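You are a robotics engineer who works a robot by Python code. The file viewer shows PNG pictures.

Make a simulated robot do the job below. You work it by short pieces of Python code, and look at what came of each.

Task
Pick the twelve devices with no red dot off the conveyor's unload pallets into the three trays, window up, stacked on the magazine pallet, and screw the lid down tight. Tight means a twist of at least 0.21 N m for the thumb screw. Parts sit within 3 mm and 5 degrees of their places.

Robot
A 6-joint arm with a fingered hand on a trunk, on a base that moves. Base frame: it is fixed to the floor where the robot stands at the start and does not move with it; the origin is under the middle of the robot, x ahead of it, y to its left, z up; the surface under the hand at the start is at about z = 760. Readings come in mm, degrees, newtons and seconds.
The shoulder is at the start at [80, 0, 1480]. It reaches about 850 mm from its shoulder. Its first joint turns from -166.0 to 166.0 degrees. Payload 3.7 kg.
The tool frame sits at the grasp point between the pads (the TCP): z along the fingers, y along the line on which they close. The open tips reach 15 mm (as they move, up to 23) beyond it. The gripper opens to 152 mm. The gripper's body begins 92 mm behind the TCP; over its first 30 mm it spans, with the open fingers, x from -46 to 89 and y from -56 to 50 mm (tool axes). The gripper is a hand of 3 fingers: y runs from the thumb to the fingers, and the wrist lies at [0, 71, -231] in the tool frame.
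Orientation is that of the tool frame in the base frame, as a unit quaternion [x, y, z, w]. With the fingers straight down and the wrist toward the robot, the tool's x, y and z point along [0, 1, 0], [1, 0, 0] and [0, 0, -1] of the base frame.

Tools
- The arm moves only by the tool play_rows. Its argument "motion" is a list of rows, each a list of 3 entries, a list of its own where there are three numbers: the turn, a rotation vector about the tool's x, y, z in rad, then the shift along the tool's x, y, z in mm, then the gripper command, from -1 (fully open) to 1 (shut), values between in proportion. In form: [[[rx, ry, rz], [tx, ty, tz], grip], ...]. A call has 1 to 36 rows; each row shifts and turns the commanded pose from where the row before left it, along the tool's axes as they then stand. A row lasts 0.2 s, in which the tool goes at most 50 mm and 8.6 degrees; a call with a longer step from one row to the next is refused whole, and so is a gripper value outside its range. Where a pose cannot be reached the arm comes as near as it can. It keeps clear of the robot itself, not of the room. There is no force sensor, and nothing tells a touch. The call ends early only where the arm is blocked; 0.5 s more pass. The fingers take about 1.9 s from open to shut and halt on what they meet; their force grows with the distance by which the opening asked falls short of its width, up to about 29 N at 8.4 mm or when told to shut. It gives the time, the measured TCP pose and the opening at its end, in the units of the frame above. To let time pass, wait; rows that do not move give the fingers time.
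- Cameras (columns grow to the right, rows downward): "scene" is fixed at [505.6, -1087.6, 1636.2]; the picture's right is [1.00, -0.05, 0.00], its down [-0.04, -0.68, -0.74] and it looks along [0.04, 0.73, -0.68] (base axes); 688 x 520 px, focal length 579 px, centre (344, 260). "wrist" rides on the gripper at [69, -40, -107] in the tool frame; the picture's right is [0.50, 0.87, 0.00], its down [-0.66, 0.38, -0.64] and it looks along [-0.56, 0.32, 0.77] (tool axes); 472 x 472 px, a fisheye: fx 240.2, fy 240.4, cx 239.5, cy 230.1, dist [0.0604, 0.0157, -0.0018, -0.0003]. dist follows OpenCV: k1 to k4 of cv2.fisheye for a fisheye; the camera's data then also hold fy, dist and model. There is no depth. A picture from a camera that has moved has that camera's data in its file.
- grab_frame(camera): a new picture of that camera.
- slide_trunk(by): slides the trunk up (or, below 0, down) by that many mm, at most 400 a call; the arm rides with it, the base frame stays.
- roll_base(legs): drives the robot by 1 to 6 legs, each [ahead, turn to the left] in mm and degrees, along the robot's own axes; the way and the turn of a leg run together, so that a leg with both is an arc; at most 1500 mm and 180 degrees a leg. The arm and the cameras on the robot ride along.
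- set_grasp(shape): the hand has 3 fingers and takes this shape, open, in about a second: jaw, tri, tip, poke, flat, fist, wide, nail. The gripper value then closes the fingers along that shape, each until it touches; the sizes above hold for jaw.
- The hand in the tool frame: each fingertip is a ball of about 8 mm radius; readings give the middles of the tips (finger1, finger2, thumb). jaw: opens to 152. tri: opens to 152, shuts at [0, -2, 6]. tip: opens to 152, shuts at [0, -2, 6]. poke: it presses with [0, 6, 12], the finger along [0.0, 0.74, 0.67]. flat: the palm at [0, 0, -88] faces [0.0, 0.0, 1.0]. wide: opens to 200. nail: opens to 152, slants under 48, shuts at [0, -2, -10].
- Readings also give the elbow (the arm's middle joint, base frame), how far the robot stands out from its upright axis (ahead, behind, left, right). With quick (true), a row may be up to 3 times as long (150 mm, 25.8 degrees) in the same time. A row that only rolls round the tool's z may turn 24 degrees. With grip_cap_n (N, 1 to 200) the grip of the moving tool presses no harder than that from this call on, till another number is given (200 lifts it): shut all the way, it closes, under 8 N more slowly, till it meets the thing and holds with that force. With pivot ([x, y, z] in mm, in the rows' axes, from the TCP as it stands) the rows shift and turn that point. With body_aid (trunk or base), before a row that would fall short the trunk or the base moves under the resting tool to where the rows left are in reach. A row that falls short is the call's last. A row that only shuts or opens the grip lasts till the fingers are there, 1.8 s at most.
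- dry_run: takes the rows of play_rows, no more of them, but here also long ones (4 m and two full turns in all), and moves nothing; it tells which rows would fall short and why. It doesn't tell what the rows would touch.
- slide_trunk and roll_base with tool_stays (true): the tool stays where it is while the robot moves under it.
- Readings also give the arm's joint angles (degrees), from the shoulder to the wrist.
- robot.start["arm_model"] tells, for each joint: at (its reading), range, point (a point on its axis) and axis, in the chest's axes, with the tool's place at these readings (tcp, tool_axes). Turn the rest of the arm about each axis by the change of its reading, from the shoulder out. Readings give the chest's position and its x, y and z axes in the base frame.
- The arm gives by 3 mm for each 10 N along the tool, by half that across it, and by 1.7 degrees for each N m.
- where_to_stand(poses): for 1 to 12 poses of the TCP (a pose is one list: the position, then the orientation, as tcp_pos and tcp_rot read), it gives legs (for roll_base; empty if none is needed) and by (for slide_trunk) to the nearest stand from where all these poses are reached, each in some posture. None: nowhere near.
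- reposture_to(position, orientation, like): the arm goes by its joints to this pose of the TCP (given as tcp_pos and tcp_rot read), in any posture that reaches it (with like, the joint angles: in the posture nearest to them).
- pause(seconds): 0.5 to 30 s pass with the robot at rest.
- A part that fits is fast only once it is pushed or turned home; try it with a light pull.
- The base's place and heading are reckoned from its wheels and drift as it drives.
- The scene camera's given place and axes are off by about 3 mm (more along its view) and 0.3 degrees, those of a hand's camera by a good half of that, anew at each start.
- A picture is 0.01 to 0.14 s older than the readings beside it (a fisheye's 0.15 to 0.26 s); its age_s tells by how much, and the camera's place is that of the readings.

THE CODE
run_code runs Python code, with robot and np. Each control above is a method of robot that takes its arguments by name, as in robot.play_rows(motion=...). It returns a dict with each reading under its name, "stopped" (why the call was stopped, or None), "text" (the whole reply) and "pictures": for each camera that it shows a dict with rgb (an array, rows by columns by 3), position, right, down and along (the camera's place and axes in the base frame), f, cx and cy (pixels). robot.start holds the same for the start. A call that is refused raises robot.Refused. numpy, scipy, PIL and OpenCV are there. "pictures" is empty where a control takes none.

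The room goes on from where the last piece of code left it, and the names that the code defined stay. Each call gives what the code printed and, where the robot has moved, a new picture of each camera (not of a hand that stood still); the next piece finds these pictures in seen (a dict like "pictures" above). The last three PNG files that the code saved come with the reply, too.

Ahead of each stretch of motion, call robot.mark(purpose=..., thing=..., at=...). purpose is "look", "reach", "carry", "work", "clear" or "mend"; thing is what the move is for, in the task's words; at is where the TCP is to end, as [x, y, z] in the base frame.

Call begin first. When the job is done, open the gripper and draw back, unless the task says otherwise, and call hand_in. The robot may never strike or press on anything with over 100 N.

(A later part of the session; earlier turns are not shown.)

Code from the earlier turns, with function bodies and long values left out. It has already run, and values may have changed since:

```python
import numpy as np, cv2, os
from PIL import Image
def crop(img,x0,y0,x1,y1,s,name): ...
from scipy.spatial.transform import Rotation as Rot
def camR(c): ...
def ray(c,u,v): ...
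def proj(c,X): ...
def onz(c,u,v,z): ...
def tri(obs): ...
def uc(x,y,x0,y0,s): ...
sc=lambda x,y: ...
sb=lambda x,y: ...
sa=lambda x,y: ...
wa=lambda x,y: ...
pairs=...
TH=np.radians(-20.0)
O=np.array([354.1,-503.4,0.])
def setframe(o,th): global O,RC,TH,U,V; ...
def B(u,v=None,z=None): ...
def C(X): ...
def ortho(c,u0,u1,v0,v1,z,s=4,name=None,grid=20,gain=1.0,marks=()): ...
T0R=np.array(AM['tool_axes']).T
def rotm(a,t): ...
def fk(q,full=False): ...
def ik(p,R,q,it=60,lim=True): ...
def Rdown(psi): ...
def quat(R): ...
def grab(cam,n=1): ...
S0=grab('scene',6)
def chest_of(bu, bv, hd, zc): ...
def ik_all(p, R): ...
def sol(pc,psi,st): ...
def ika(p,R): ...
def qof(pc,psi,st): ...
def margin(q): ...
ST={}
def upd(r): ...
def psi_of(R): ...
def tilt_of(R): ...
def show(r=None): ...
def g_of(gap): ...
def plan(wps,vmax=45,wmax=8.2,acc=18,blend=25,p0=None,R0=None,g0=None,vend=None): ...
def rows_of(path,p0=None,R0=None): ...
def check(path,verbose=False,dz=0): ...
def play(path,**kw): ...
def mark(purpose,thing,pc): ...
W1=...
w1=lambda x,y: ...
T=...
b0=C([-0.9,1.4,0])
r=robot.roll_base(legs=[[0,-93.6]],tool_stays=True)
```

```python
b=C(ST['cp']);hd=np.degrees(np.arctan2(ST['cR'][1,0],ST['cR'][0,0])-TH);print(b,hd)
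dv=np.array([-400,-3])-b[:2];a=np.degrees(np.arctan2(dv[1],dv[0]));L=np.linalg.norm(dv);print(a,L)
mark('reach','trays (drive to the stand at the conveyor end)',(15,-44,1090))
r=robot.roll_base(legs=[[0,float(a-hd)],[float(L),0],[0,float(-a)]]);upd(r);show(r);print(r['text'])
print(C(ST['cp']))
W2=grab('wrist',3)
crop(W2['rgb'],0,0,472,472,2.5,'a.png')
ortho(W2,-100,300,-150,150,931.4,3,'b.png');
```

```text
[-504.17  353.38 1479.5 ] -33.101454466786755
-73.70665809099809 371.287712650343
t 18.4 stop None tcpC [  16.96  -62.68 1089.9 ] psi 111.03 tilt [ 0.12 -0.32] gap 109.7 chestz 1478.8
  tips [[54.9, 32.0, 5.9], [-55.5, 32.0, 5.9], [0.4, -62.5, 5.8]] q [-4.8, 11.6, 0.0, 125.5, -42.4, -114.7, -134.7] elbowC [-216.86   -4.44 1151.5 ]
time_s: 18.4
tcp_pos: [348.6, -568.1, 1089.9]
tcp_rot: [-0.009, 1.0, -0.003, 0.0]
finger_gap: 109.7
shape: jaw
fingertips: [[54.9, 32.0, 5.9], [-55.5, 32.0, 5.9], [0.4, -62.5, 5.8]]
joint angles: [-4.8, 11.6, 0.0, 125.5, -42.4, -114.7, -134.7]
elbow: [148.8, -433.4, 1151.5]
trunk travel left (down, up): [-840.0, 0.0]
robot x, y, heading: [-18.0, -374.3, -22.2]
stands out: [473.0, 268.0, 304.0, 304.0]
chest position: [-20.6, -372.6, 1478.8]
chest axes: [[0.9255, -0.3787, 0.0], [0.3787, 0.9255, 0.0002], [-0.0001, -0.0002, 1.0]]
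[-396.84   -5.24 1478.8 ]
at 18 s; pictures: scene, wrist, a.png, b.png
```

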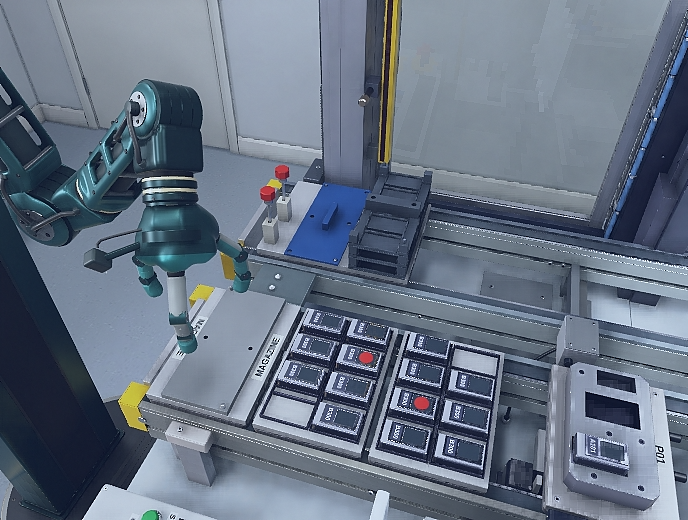

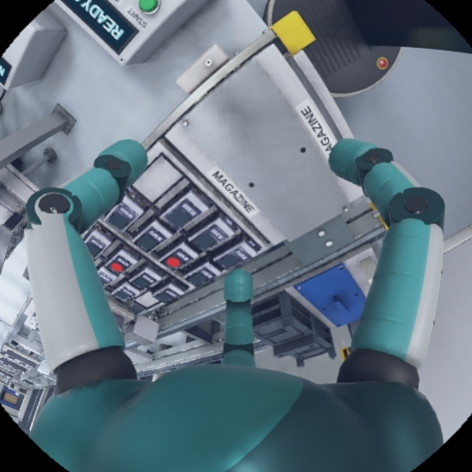

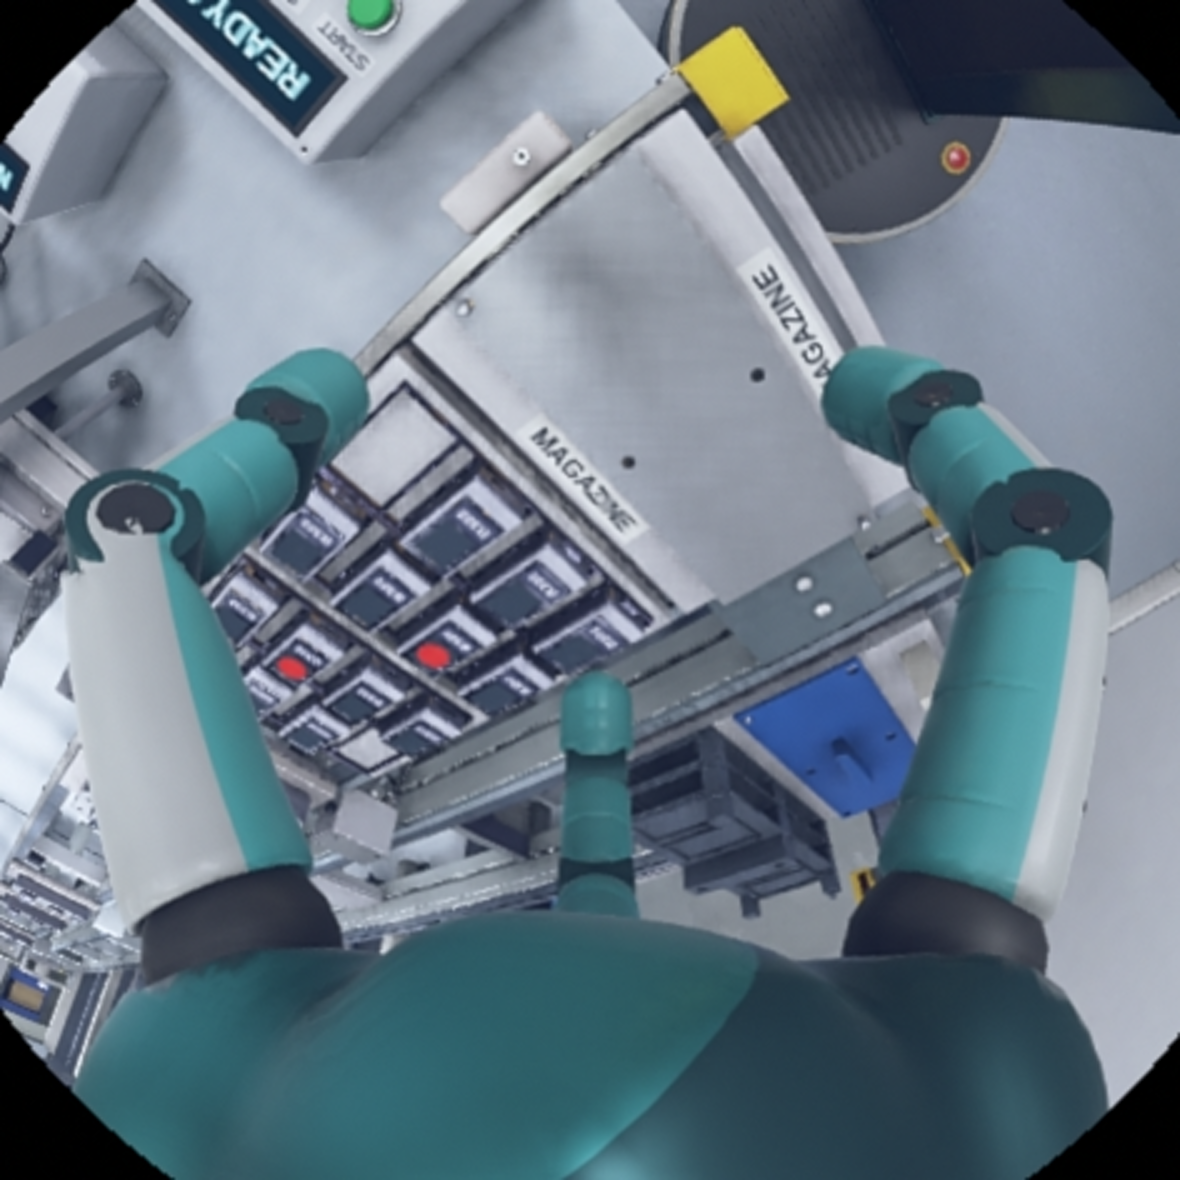

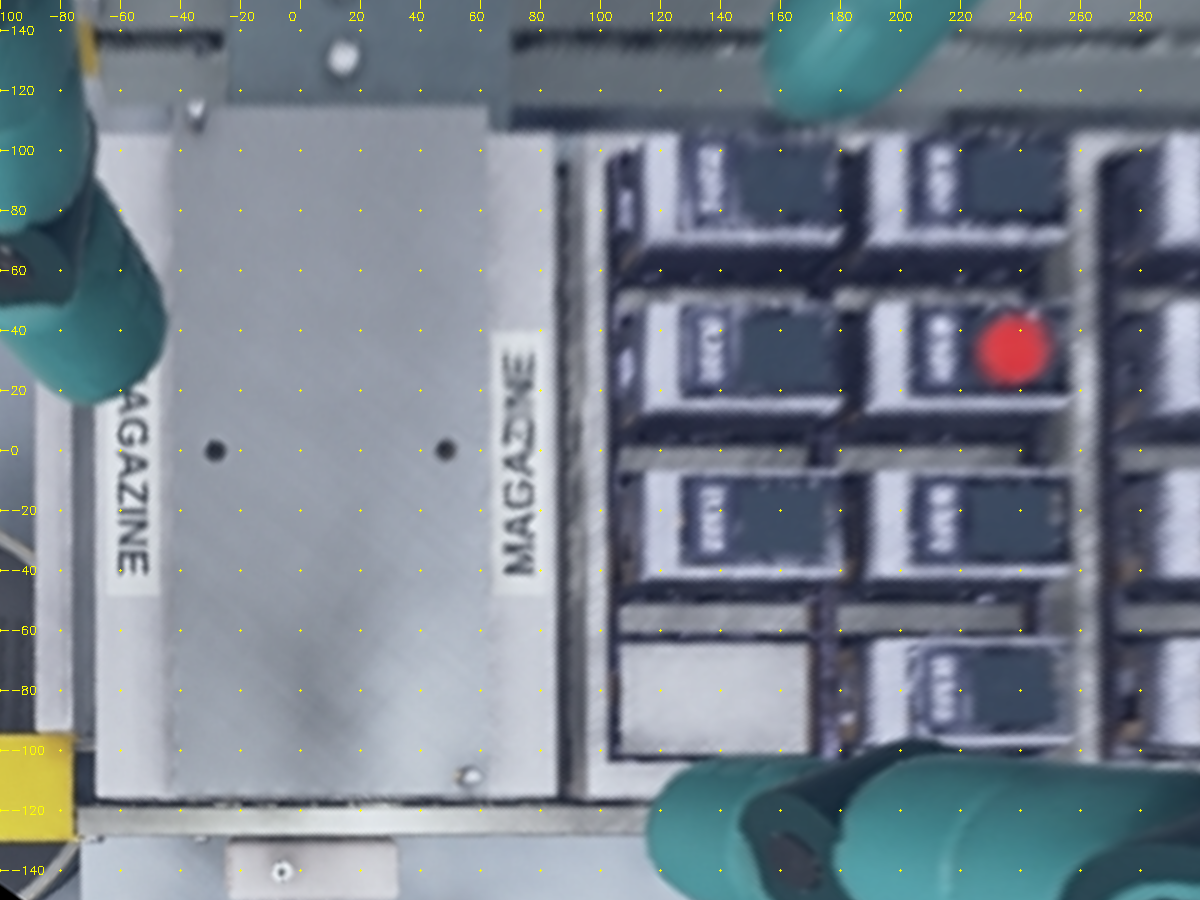

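```python
S2=grab('scene',2)
def tipsB(): return ST['p']+np.array(ST['r']['fingertips'])@ST['R'].T
im=cv2.resize(S2['rgb'][230:380,110:280],None,fx=6,fy=6,interpolation=cv2.INTER_CUBIC)
for off,col in((0,(255,0,0)),(-10,(255,255,0))):
    for t in tipsB()+off*U:
        p=(proj(S2,t)-[110,230]+.5)*6;rr=8*579/np.dot(t-S2['position'],S2['along'])*6
        cv2.circle(im,(int(p[0]),int(p[1])),int(rr),col,1)
Image.fromarray(im).save('a.png')
ortho(W2,90,290,-120,120,942,5,'b.png',grid=10);
```

```text
at 18 s; pictures: a.png, b.png
```

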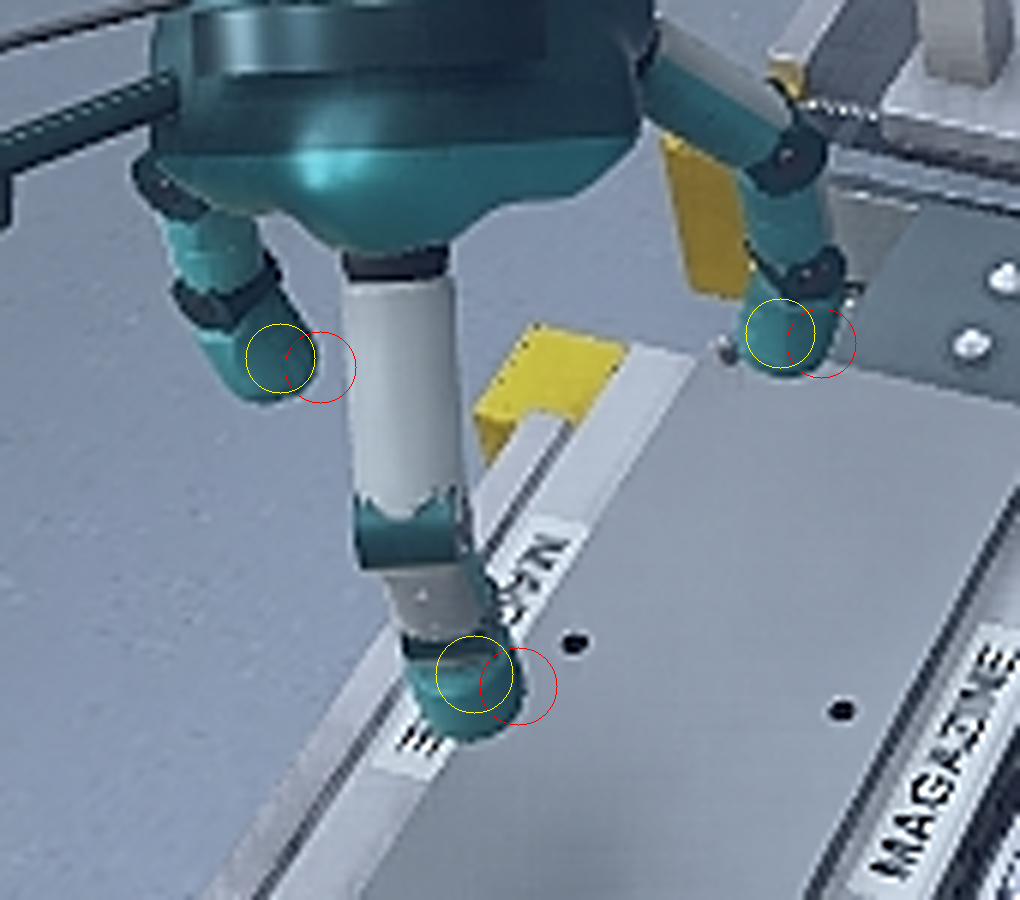

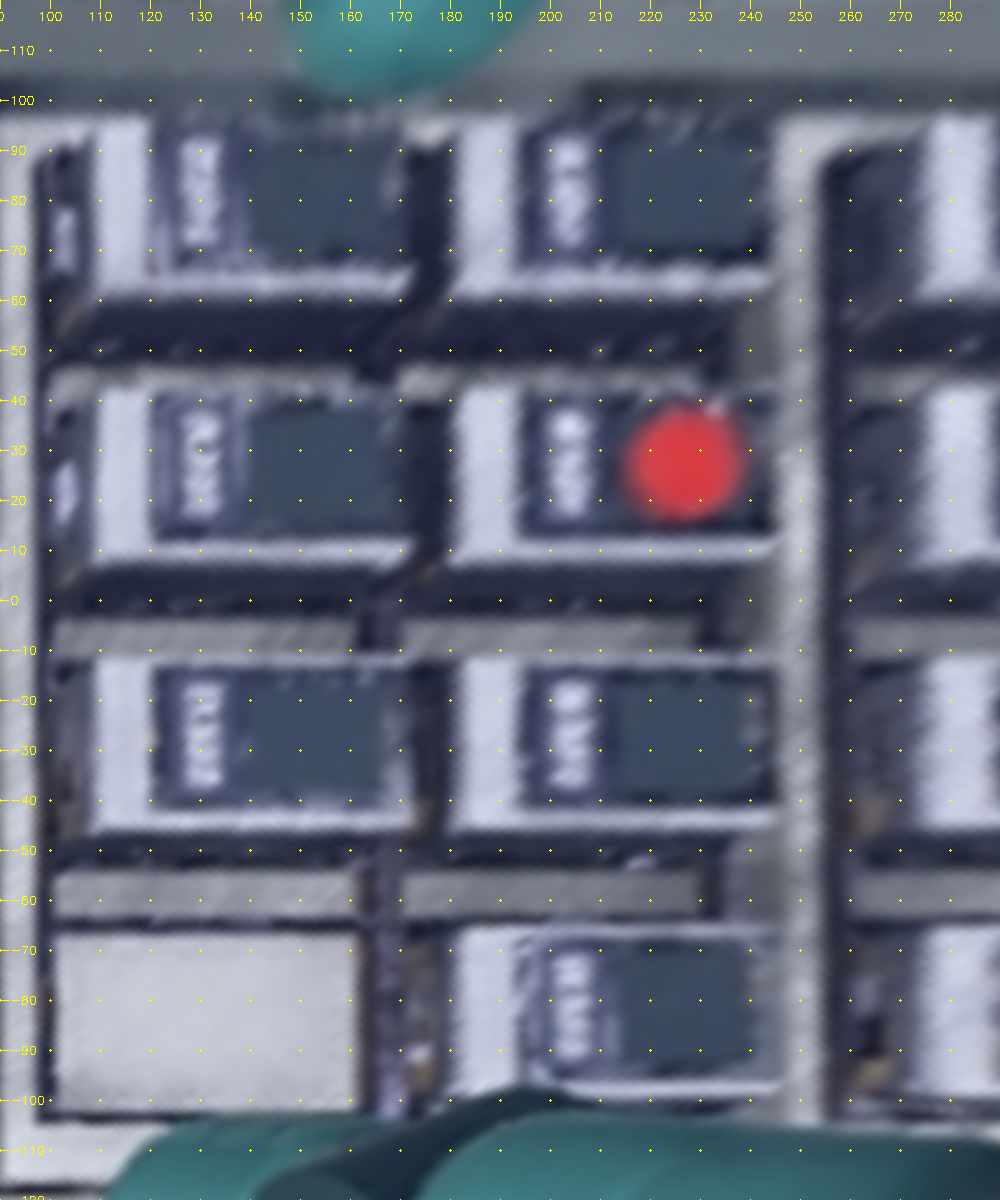

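```python
def circ3(c,X,rad,n=40):
    d=X-np.array(c['position']);D=np.linalg.norm(d);d/=D;a=np.cross(d,[0.3,0.2,1]);a/=np.linalg.norm(a);b=np.cross(d,a);t=np.linspace(0,2*np.pi,n)
    s=rad/D;return proj(c,np.array(c['position'])+100*(np.sqrt(1-s*s)*d+s*(np.outer(np.cos(t),a)+np.outer(np.sin(t),b))))
def overlay(c,box,s,name,polys=(),pts=(),gain=1.0):
    x0,y0,x1,y1=box;im=cv2.resize(np.ascontiguousarray(c['rgb'][y0:y1,x0:x1]),None,fx=s,fy=s,interpolation=cv2.INTER_CUBIC)
    im=np.clip(im*float(gain),0,255).astype(np.uint8)
    for pl,col in polys: cv2.polylines(im,[np.round(((np.array(pl)-[x0,y0]+.5)*s-.5)*8).astype(np.int32)],False,col,1,cv2.LINE_AA,3)
    for p in pts: cv2.drawMarker(im,tuple(int(round(k)) for k in (np.array(p)-[x0,y0]+.5)*s-.5),(0,255,0),cv2.MARKER_CROSS,10,1)
    if name:Image.fromarray(im).save(name)
    return im
overlay(W2,(60,110,430,330),3.5,'a.png',[(circ3(W2,t,8),(255,0,0)) for t in tipsB()]);
```

```text
at 18 s; pictures: a.png
```

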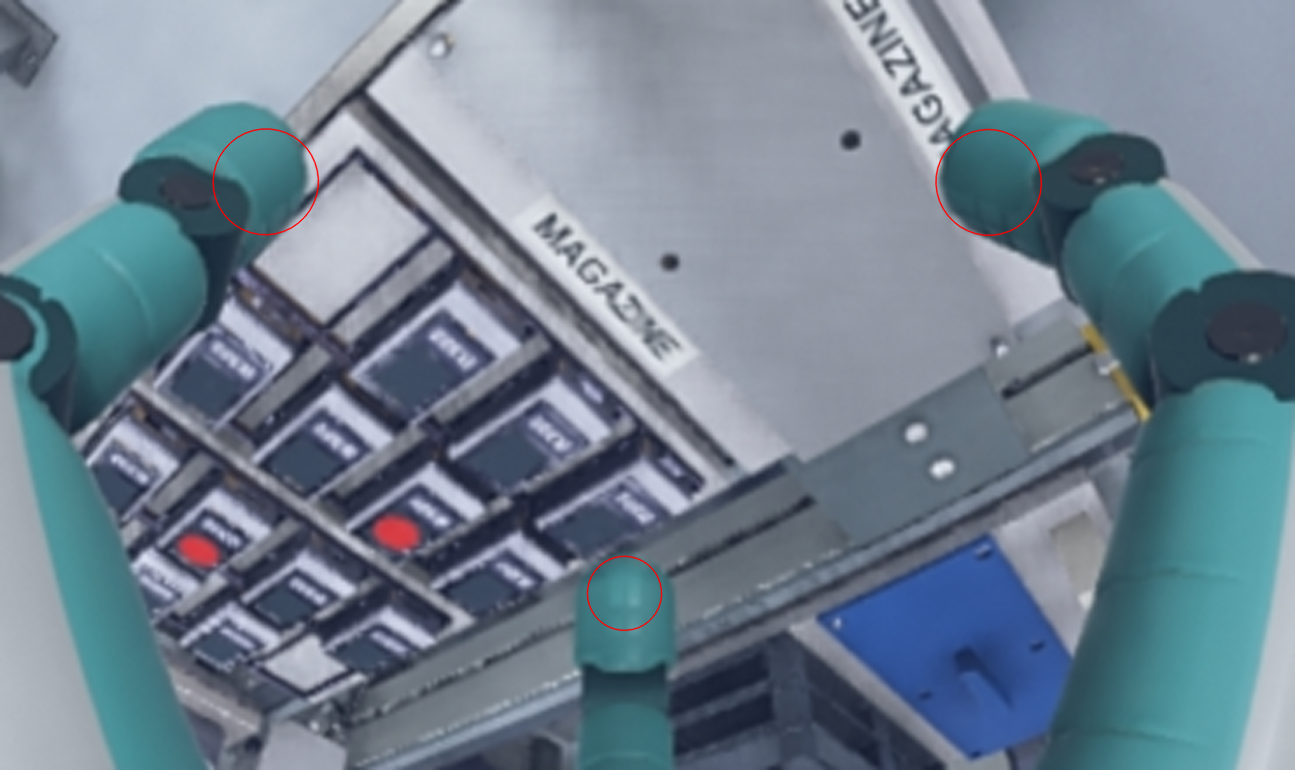

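```python
mark('reach','trays (last bit of the drive to the stand)',(50,-64,1090))
r=robot.roll_base(legs=[[33,0]]);upd(r);show(r);print(r['text'])
print(C(ST['cp']))
W3=grab('wrist',4);S3=grab('scene',4)
ortho(W3,-100,300,-150,150,931.4,3,'b.png');
```

```text
t 19.9 stop None tcpC [  51.22  -62.66 1089.3 ] psi 111.03 tilt [-0.03 -0.25] gap 109.7 chestz 1478.8
  tips [[54.9, 32.0, 5.9], [-55.5, 32.0, 5.9], [0.4, -62.5, 5.8]] q [-4.8, 11.6, 0.0, 125.5, -42.4, -114.8, -134.7] elbowC [-181.55   -7.02 1151.2 ]
time_s: 19.9
tcp_pos: [380.8, -579.8, 1089.3]
tcp_rot: [-0.009, 1.0, -0.002, -0.001]
finger_gap: 109.7
shape: jaw
fingertips: [[54.9, 32.0, 5.9], [-55.5, 32.0, 5.9], [0.4, -62.5, 5.8]]
joint angles: [-4.8, 11.6, 0.0, 125.5, -42.4, -114.8, -134.7]
elbow: [181.1, -447.9, 1151.2]
trunk travel left (down, up): [-840.0, 0.0]
robot x, y, heading: [12.1, -385.5, -22.1]
stands out: [475.0, 268.0, 304.0, 304.0]
chest position: [12.2, -386.4, 1478.8]
chest axes: [[0.9253, -0.3792, -0.0019], [0.3792, 0.9253, 0.0], [0.0018, -0.0007, 1.0]]
[-361.3    -6.99 1478.8 ]
at 20 s; pictures: scene, wrist, b.png
```

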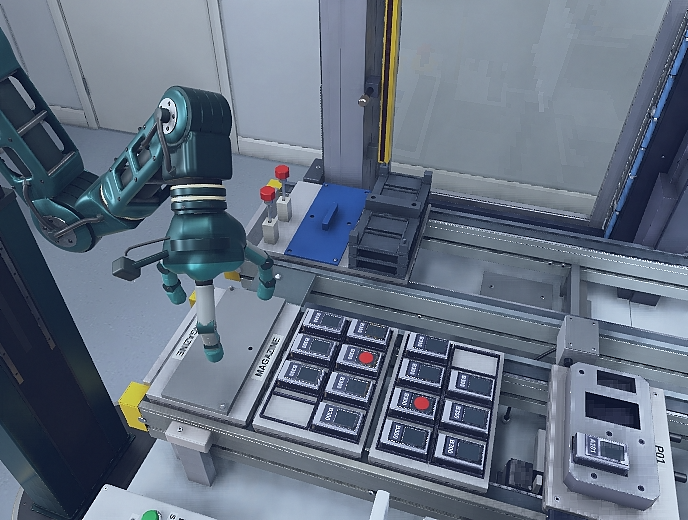

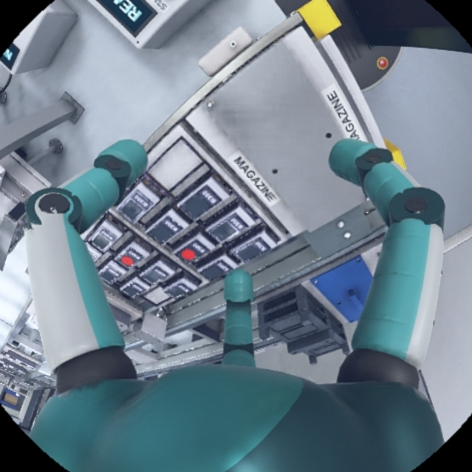

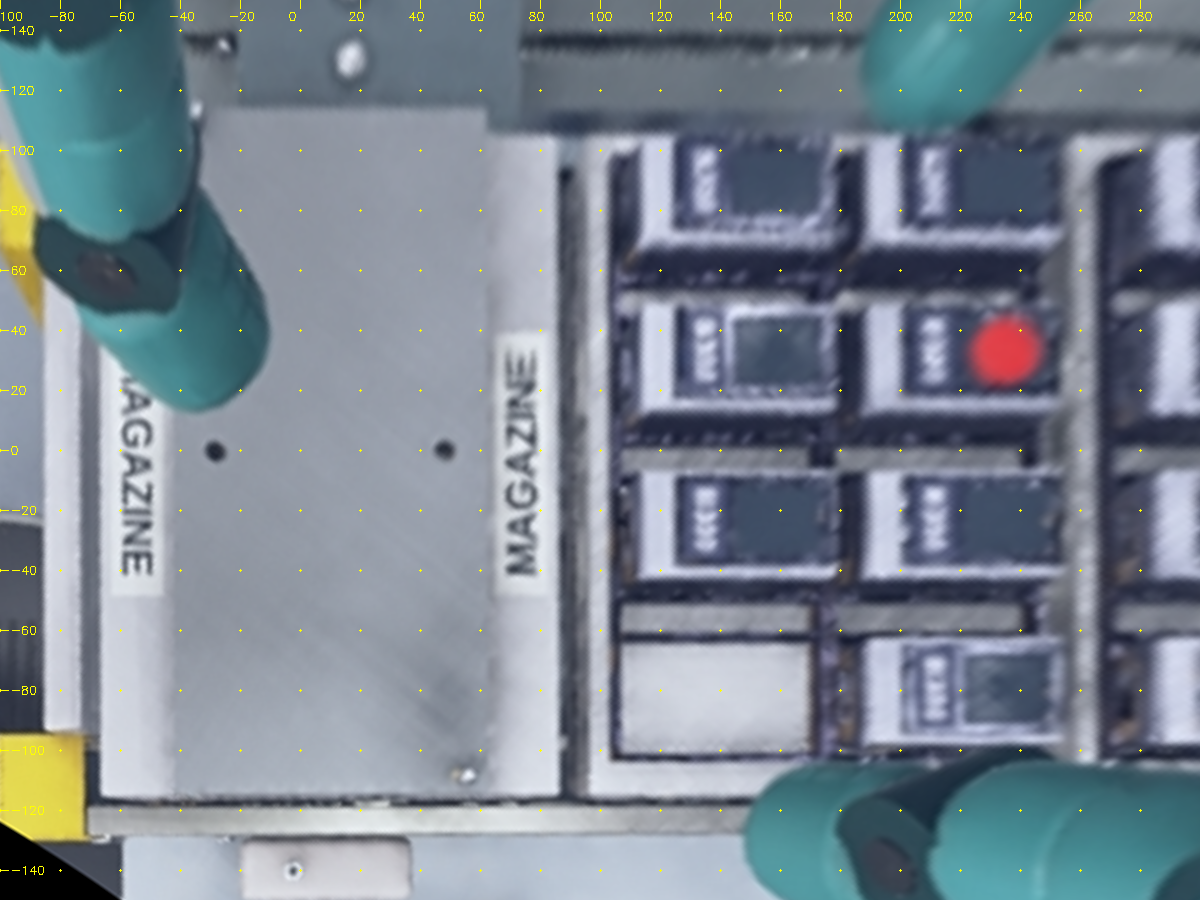

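```python
O_true=O.copy();SOFF=10.0*U
setframe(O+SOFF,TH)
def fixS(c):
    c=dict(c);c['position']=np.array(c['position'])+SOFF;return c
S0=fixS(S0);S3=fixS(S3)
VIEWS={}
def wview(name,n=3):
    c=grab('wrist',n);c['tp']=ST['p'].copy();c['tR']=ST['R'].copy();c['tips']=np.array(ST['r']['fingertips']);VIEWS[name]=c;return c
W3['tp']=ST['p'].copy();W3['tR']=ST['R'].copy();VIEWS['W3']=W3
path=plan([((178,337,1135),150,g_of(52))])
print(check(path))
d=robot.dry_run(motion=rows_of(path))['text'];print(d)
if 'would fall short' not in d:
    mark('reach','top tray',(178,337,1135))
    play(path)
    W4=wview('W4')
    crop(W4['rgb'],0,0,472,472,2.5,'a.png')
    ortho(W4,-80,260,200,520,997,3.5,'b.png',gain=1.2)
```

```text
[-1, -1, -2, -2, -1, 0, 2, 5, 9, 13, 18, 21]
would fall short: row 2, 3 (row 2: joint 5 at its end (1 is at the shoulder); short by 23.0 mm and 2.0 degrees; another posture of the arm reaches the last pose; with body_aid the robot looks for a place from which the rows are in reach)
fingertips at the last pose, as now bent (base frame): [[580.0, -261.0, 1130.0], [664.0, -190.0, 1130.0], [683.0, -299.0, 1130.0]]
at 20 s; pictures: scene, wrist
```

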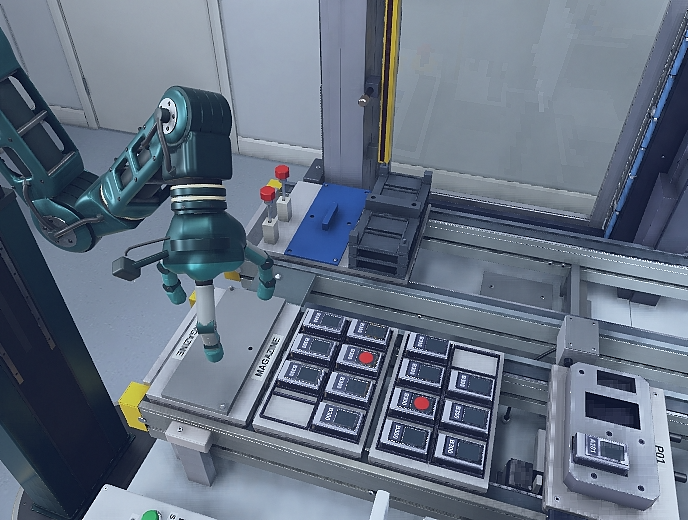

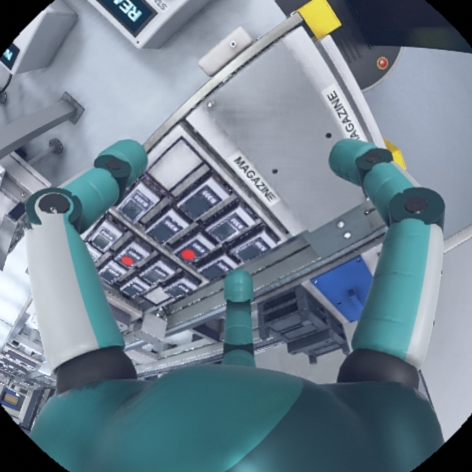

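```python
def go(wps,purpose,thing,kw=None,**pk):
    path=plan(wps,**pk);m=check(path);print('margins',m)
    d=robot.dry_run(motion=rows_of(path))['text']
    if 'would fall short' in d: print(d);raise RuntimeError('not in reach')
    mark(purpose,thing,wps[-1][0]);return play(path,**(kw or {}))
go([((115,50,1090),132,None),((178,337,1135),150,g_of(52))],'reach','top tray',blend=80)
W4=wview('W4')
crop(W4['rgb'],0,0,472,472,2.5,'a.png')
ortho(W4,-80,260,200,520,997,3.5,'b.png',gain=1.2);
```

```text
margins [1, 2, 4, 6, 7, 7, 8, 9, 11, 15, 18, 21]
t 22.8 stop None tcpC [ 173.04  339.16 1136.1 ] psi 150.09 tilt [-0.01 -0.16] gap 50.4 chestz 1479.6
  tips [[24.7, 13.8, 3.5], [-25.4, 14.7, 4.2], [0.2, -33.2, 4.7]] q [-45.7, 55.5, 0.0, 53.6, -38.3, -94.4, -114.8] elbowC [ -77.81  198.58 1317.7 ]
  err [-4.96  2.16  1.1 ]
at 23 s; pictures: scene, wrist, a.png, b.png
```

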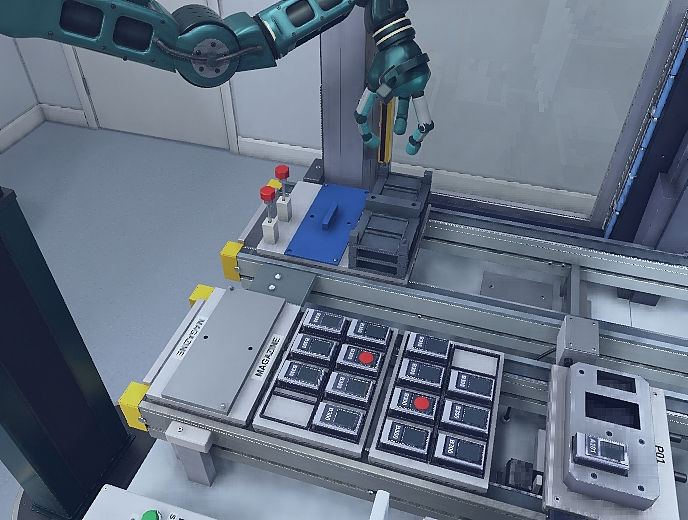

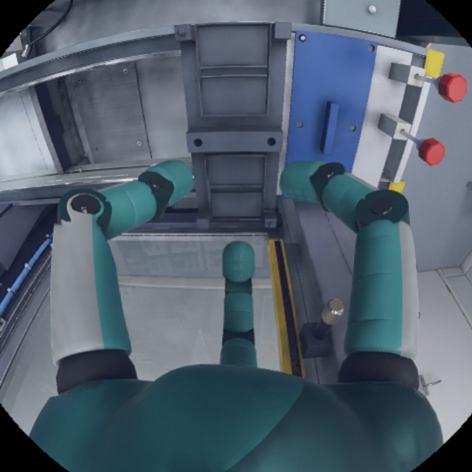

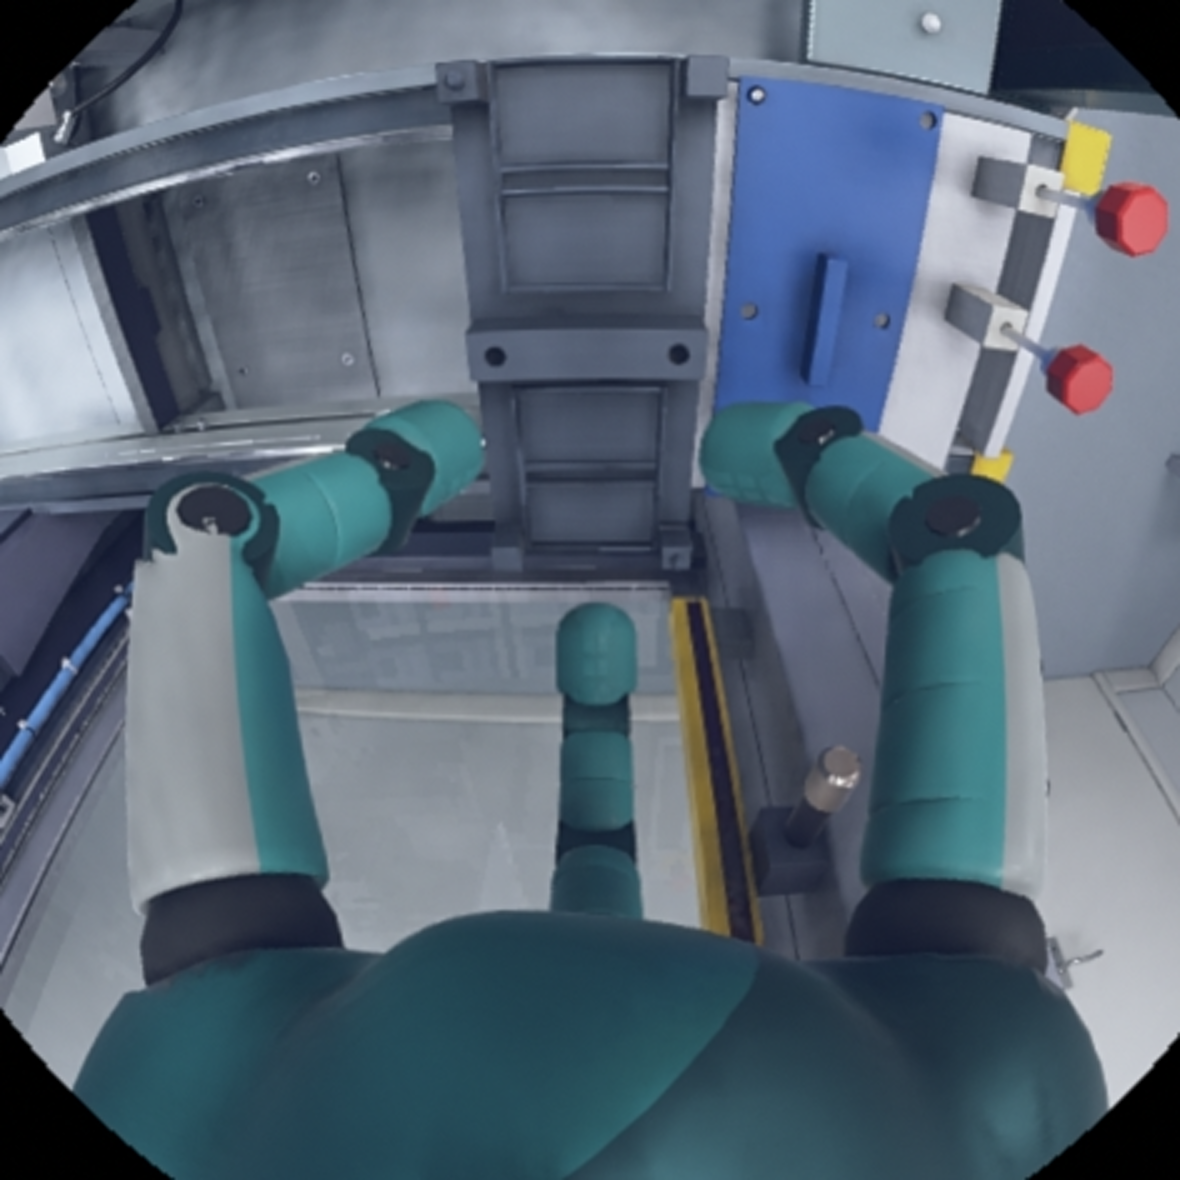

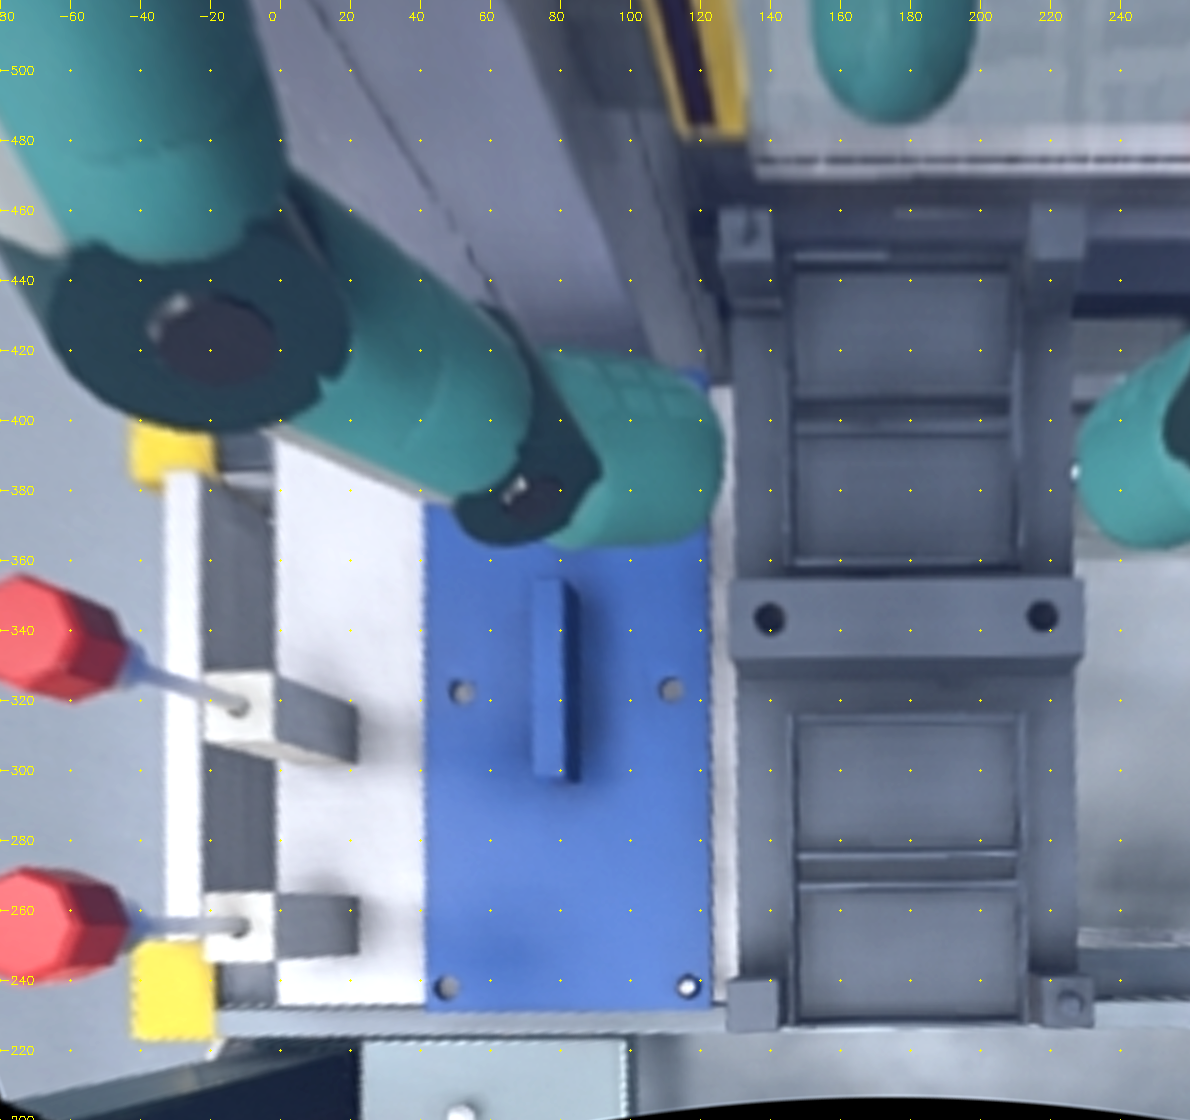

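```python
r=robot.grab_frame(camera='wrist');print({k:v for k,v in r.items() if k not in('pictures',)})
print(C(W4['position']),ST['R'].T@(W4['position']-ST['p']))
print(ST['R'].T@camR(W4))
print(T0R.shape, Rot.from_quat(robot.start['tcp_rot']).as_matrix().T@(robot.start['pictures']['wrist']['position']-np.array(robot.start['tcp_pos'])))
overlay(W4,(60,110,430,330),3.5,'a.png',[(circ3(W4,t,8),(255,0,0)) for t in tipsB()]);
S4=fixS(grab('scene',3))
overlay(S4,(335,40,455,180),8,'b.png',[(circ3(S4,t,8),(255,0,0)) for t in tipsB()]);
```

```text
{'stopped': None, 'text': 'taken', 'taken': ''}
[ 173.55  259.1  1244.1 ] [  69.42  -40.48 -107.77]
[[ 0.5  -0.66 -0.56]
 [ 0.87  0.38  0.32]
 [ 0.   -0.64  0.77]]
(3, 3) [  67.7   -40.   -107.21]
at 23 s; pictures: a.png, b.png
```

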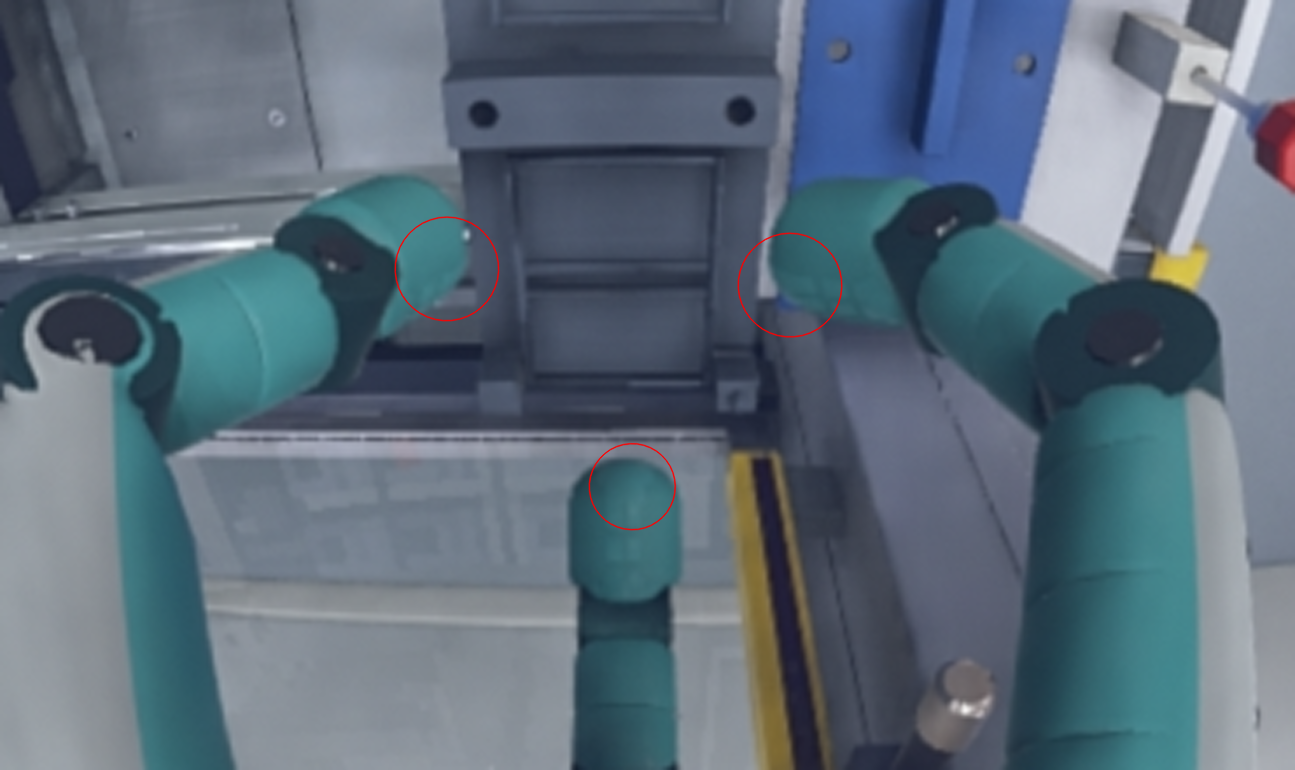

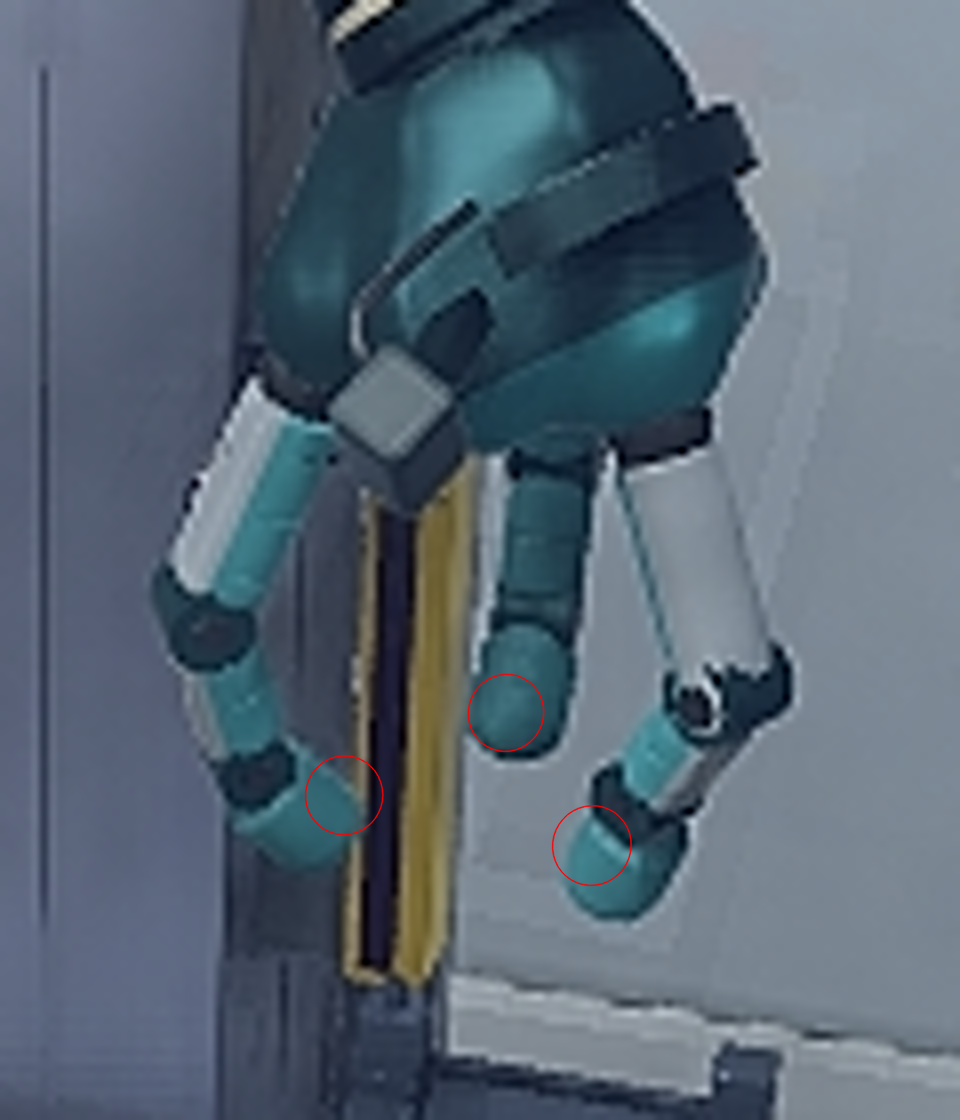

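```python
def rest(s=0.5):
    r=robot.pause(seconds=s);upd(r);show(r);return r
rest()
W4=wview('W4')
print(C(W4['position']),ST['R'].T@(W4['position']-ST['p']))
overlay(W4,(60,110,430,330),3.5,'a.png',[(circ3(W4,t,8),(255,0,0)) for t in tipsB()]);
S4=fixS(grab('scene',3))
overlay(S4,(335,40,455,180),8,'b.png',[(circ3(S4,t,8),(255,0,0)) for t in tipsB()]);
```

```text
t 23.3 stop None tcpC [ 173.54  338.38 1134.4 ] psi 150.09 tilt [ 0.07 -0.09] gap 50.4 chestz 1479.6
  tips [[29.7, 16.7, 6.0], [-28.8, 17.2, 5.9], [1.2, -34.1, 5.2]] q [-45.6, 55.1, 0.0, 54.1, -38.3, -94.5, -115.0] elbowC [ -74.66  195.48 1313.3 ]
[ 174.18  257.95 1242.9 ] [  69.47  -40.87 -108.38]
at 23 s; pictures: scene, wrist, a.png, b.png
```

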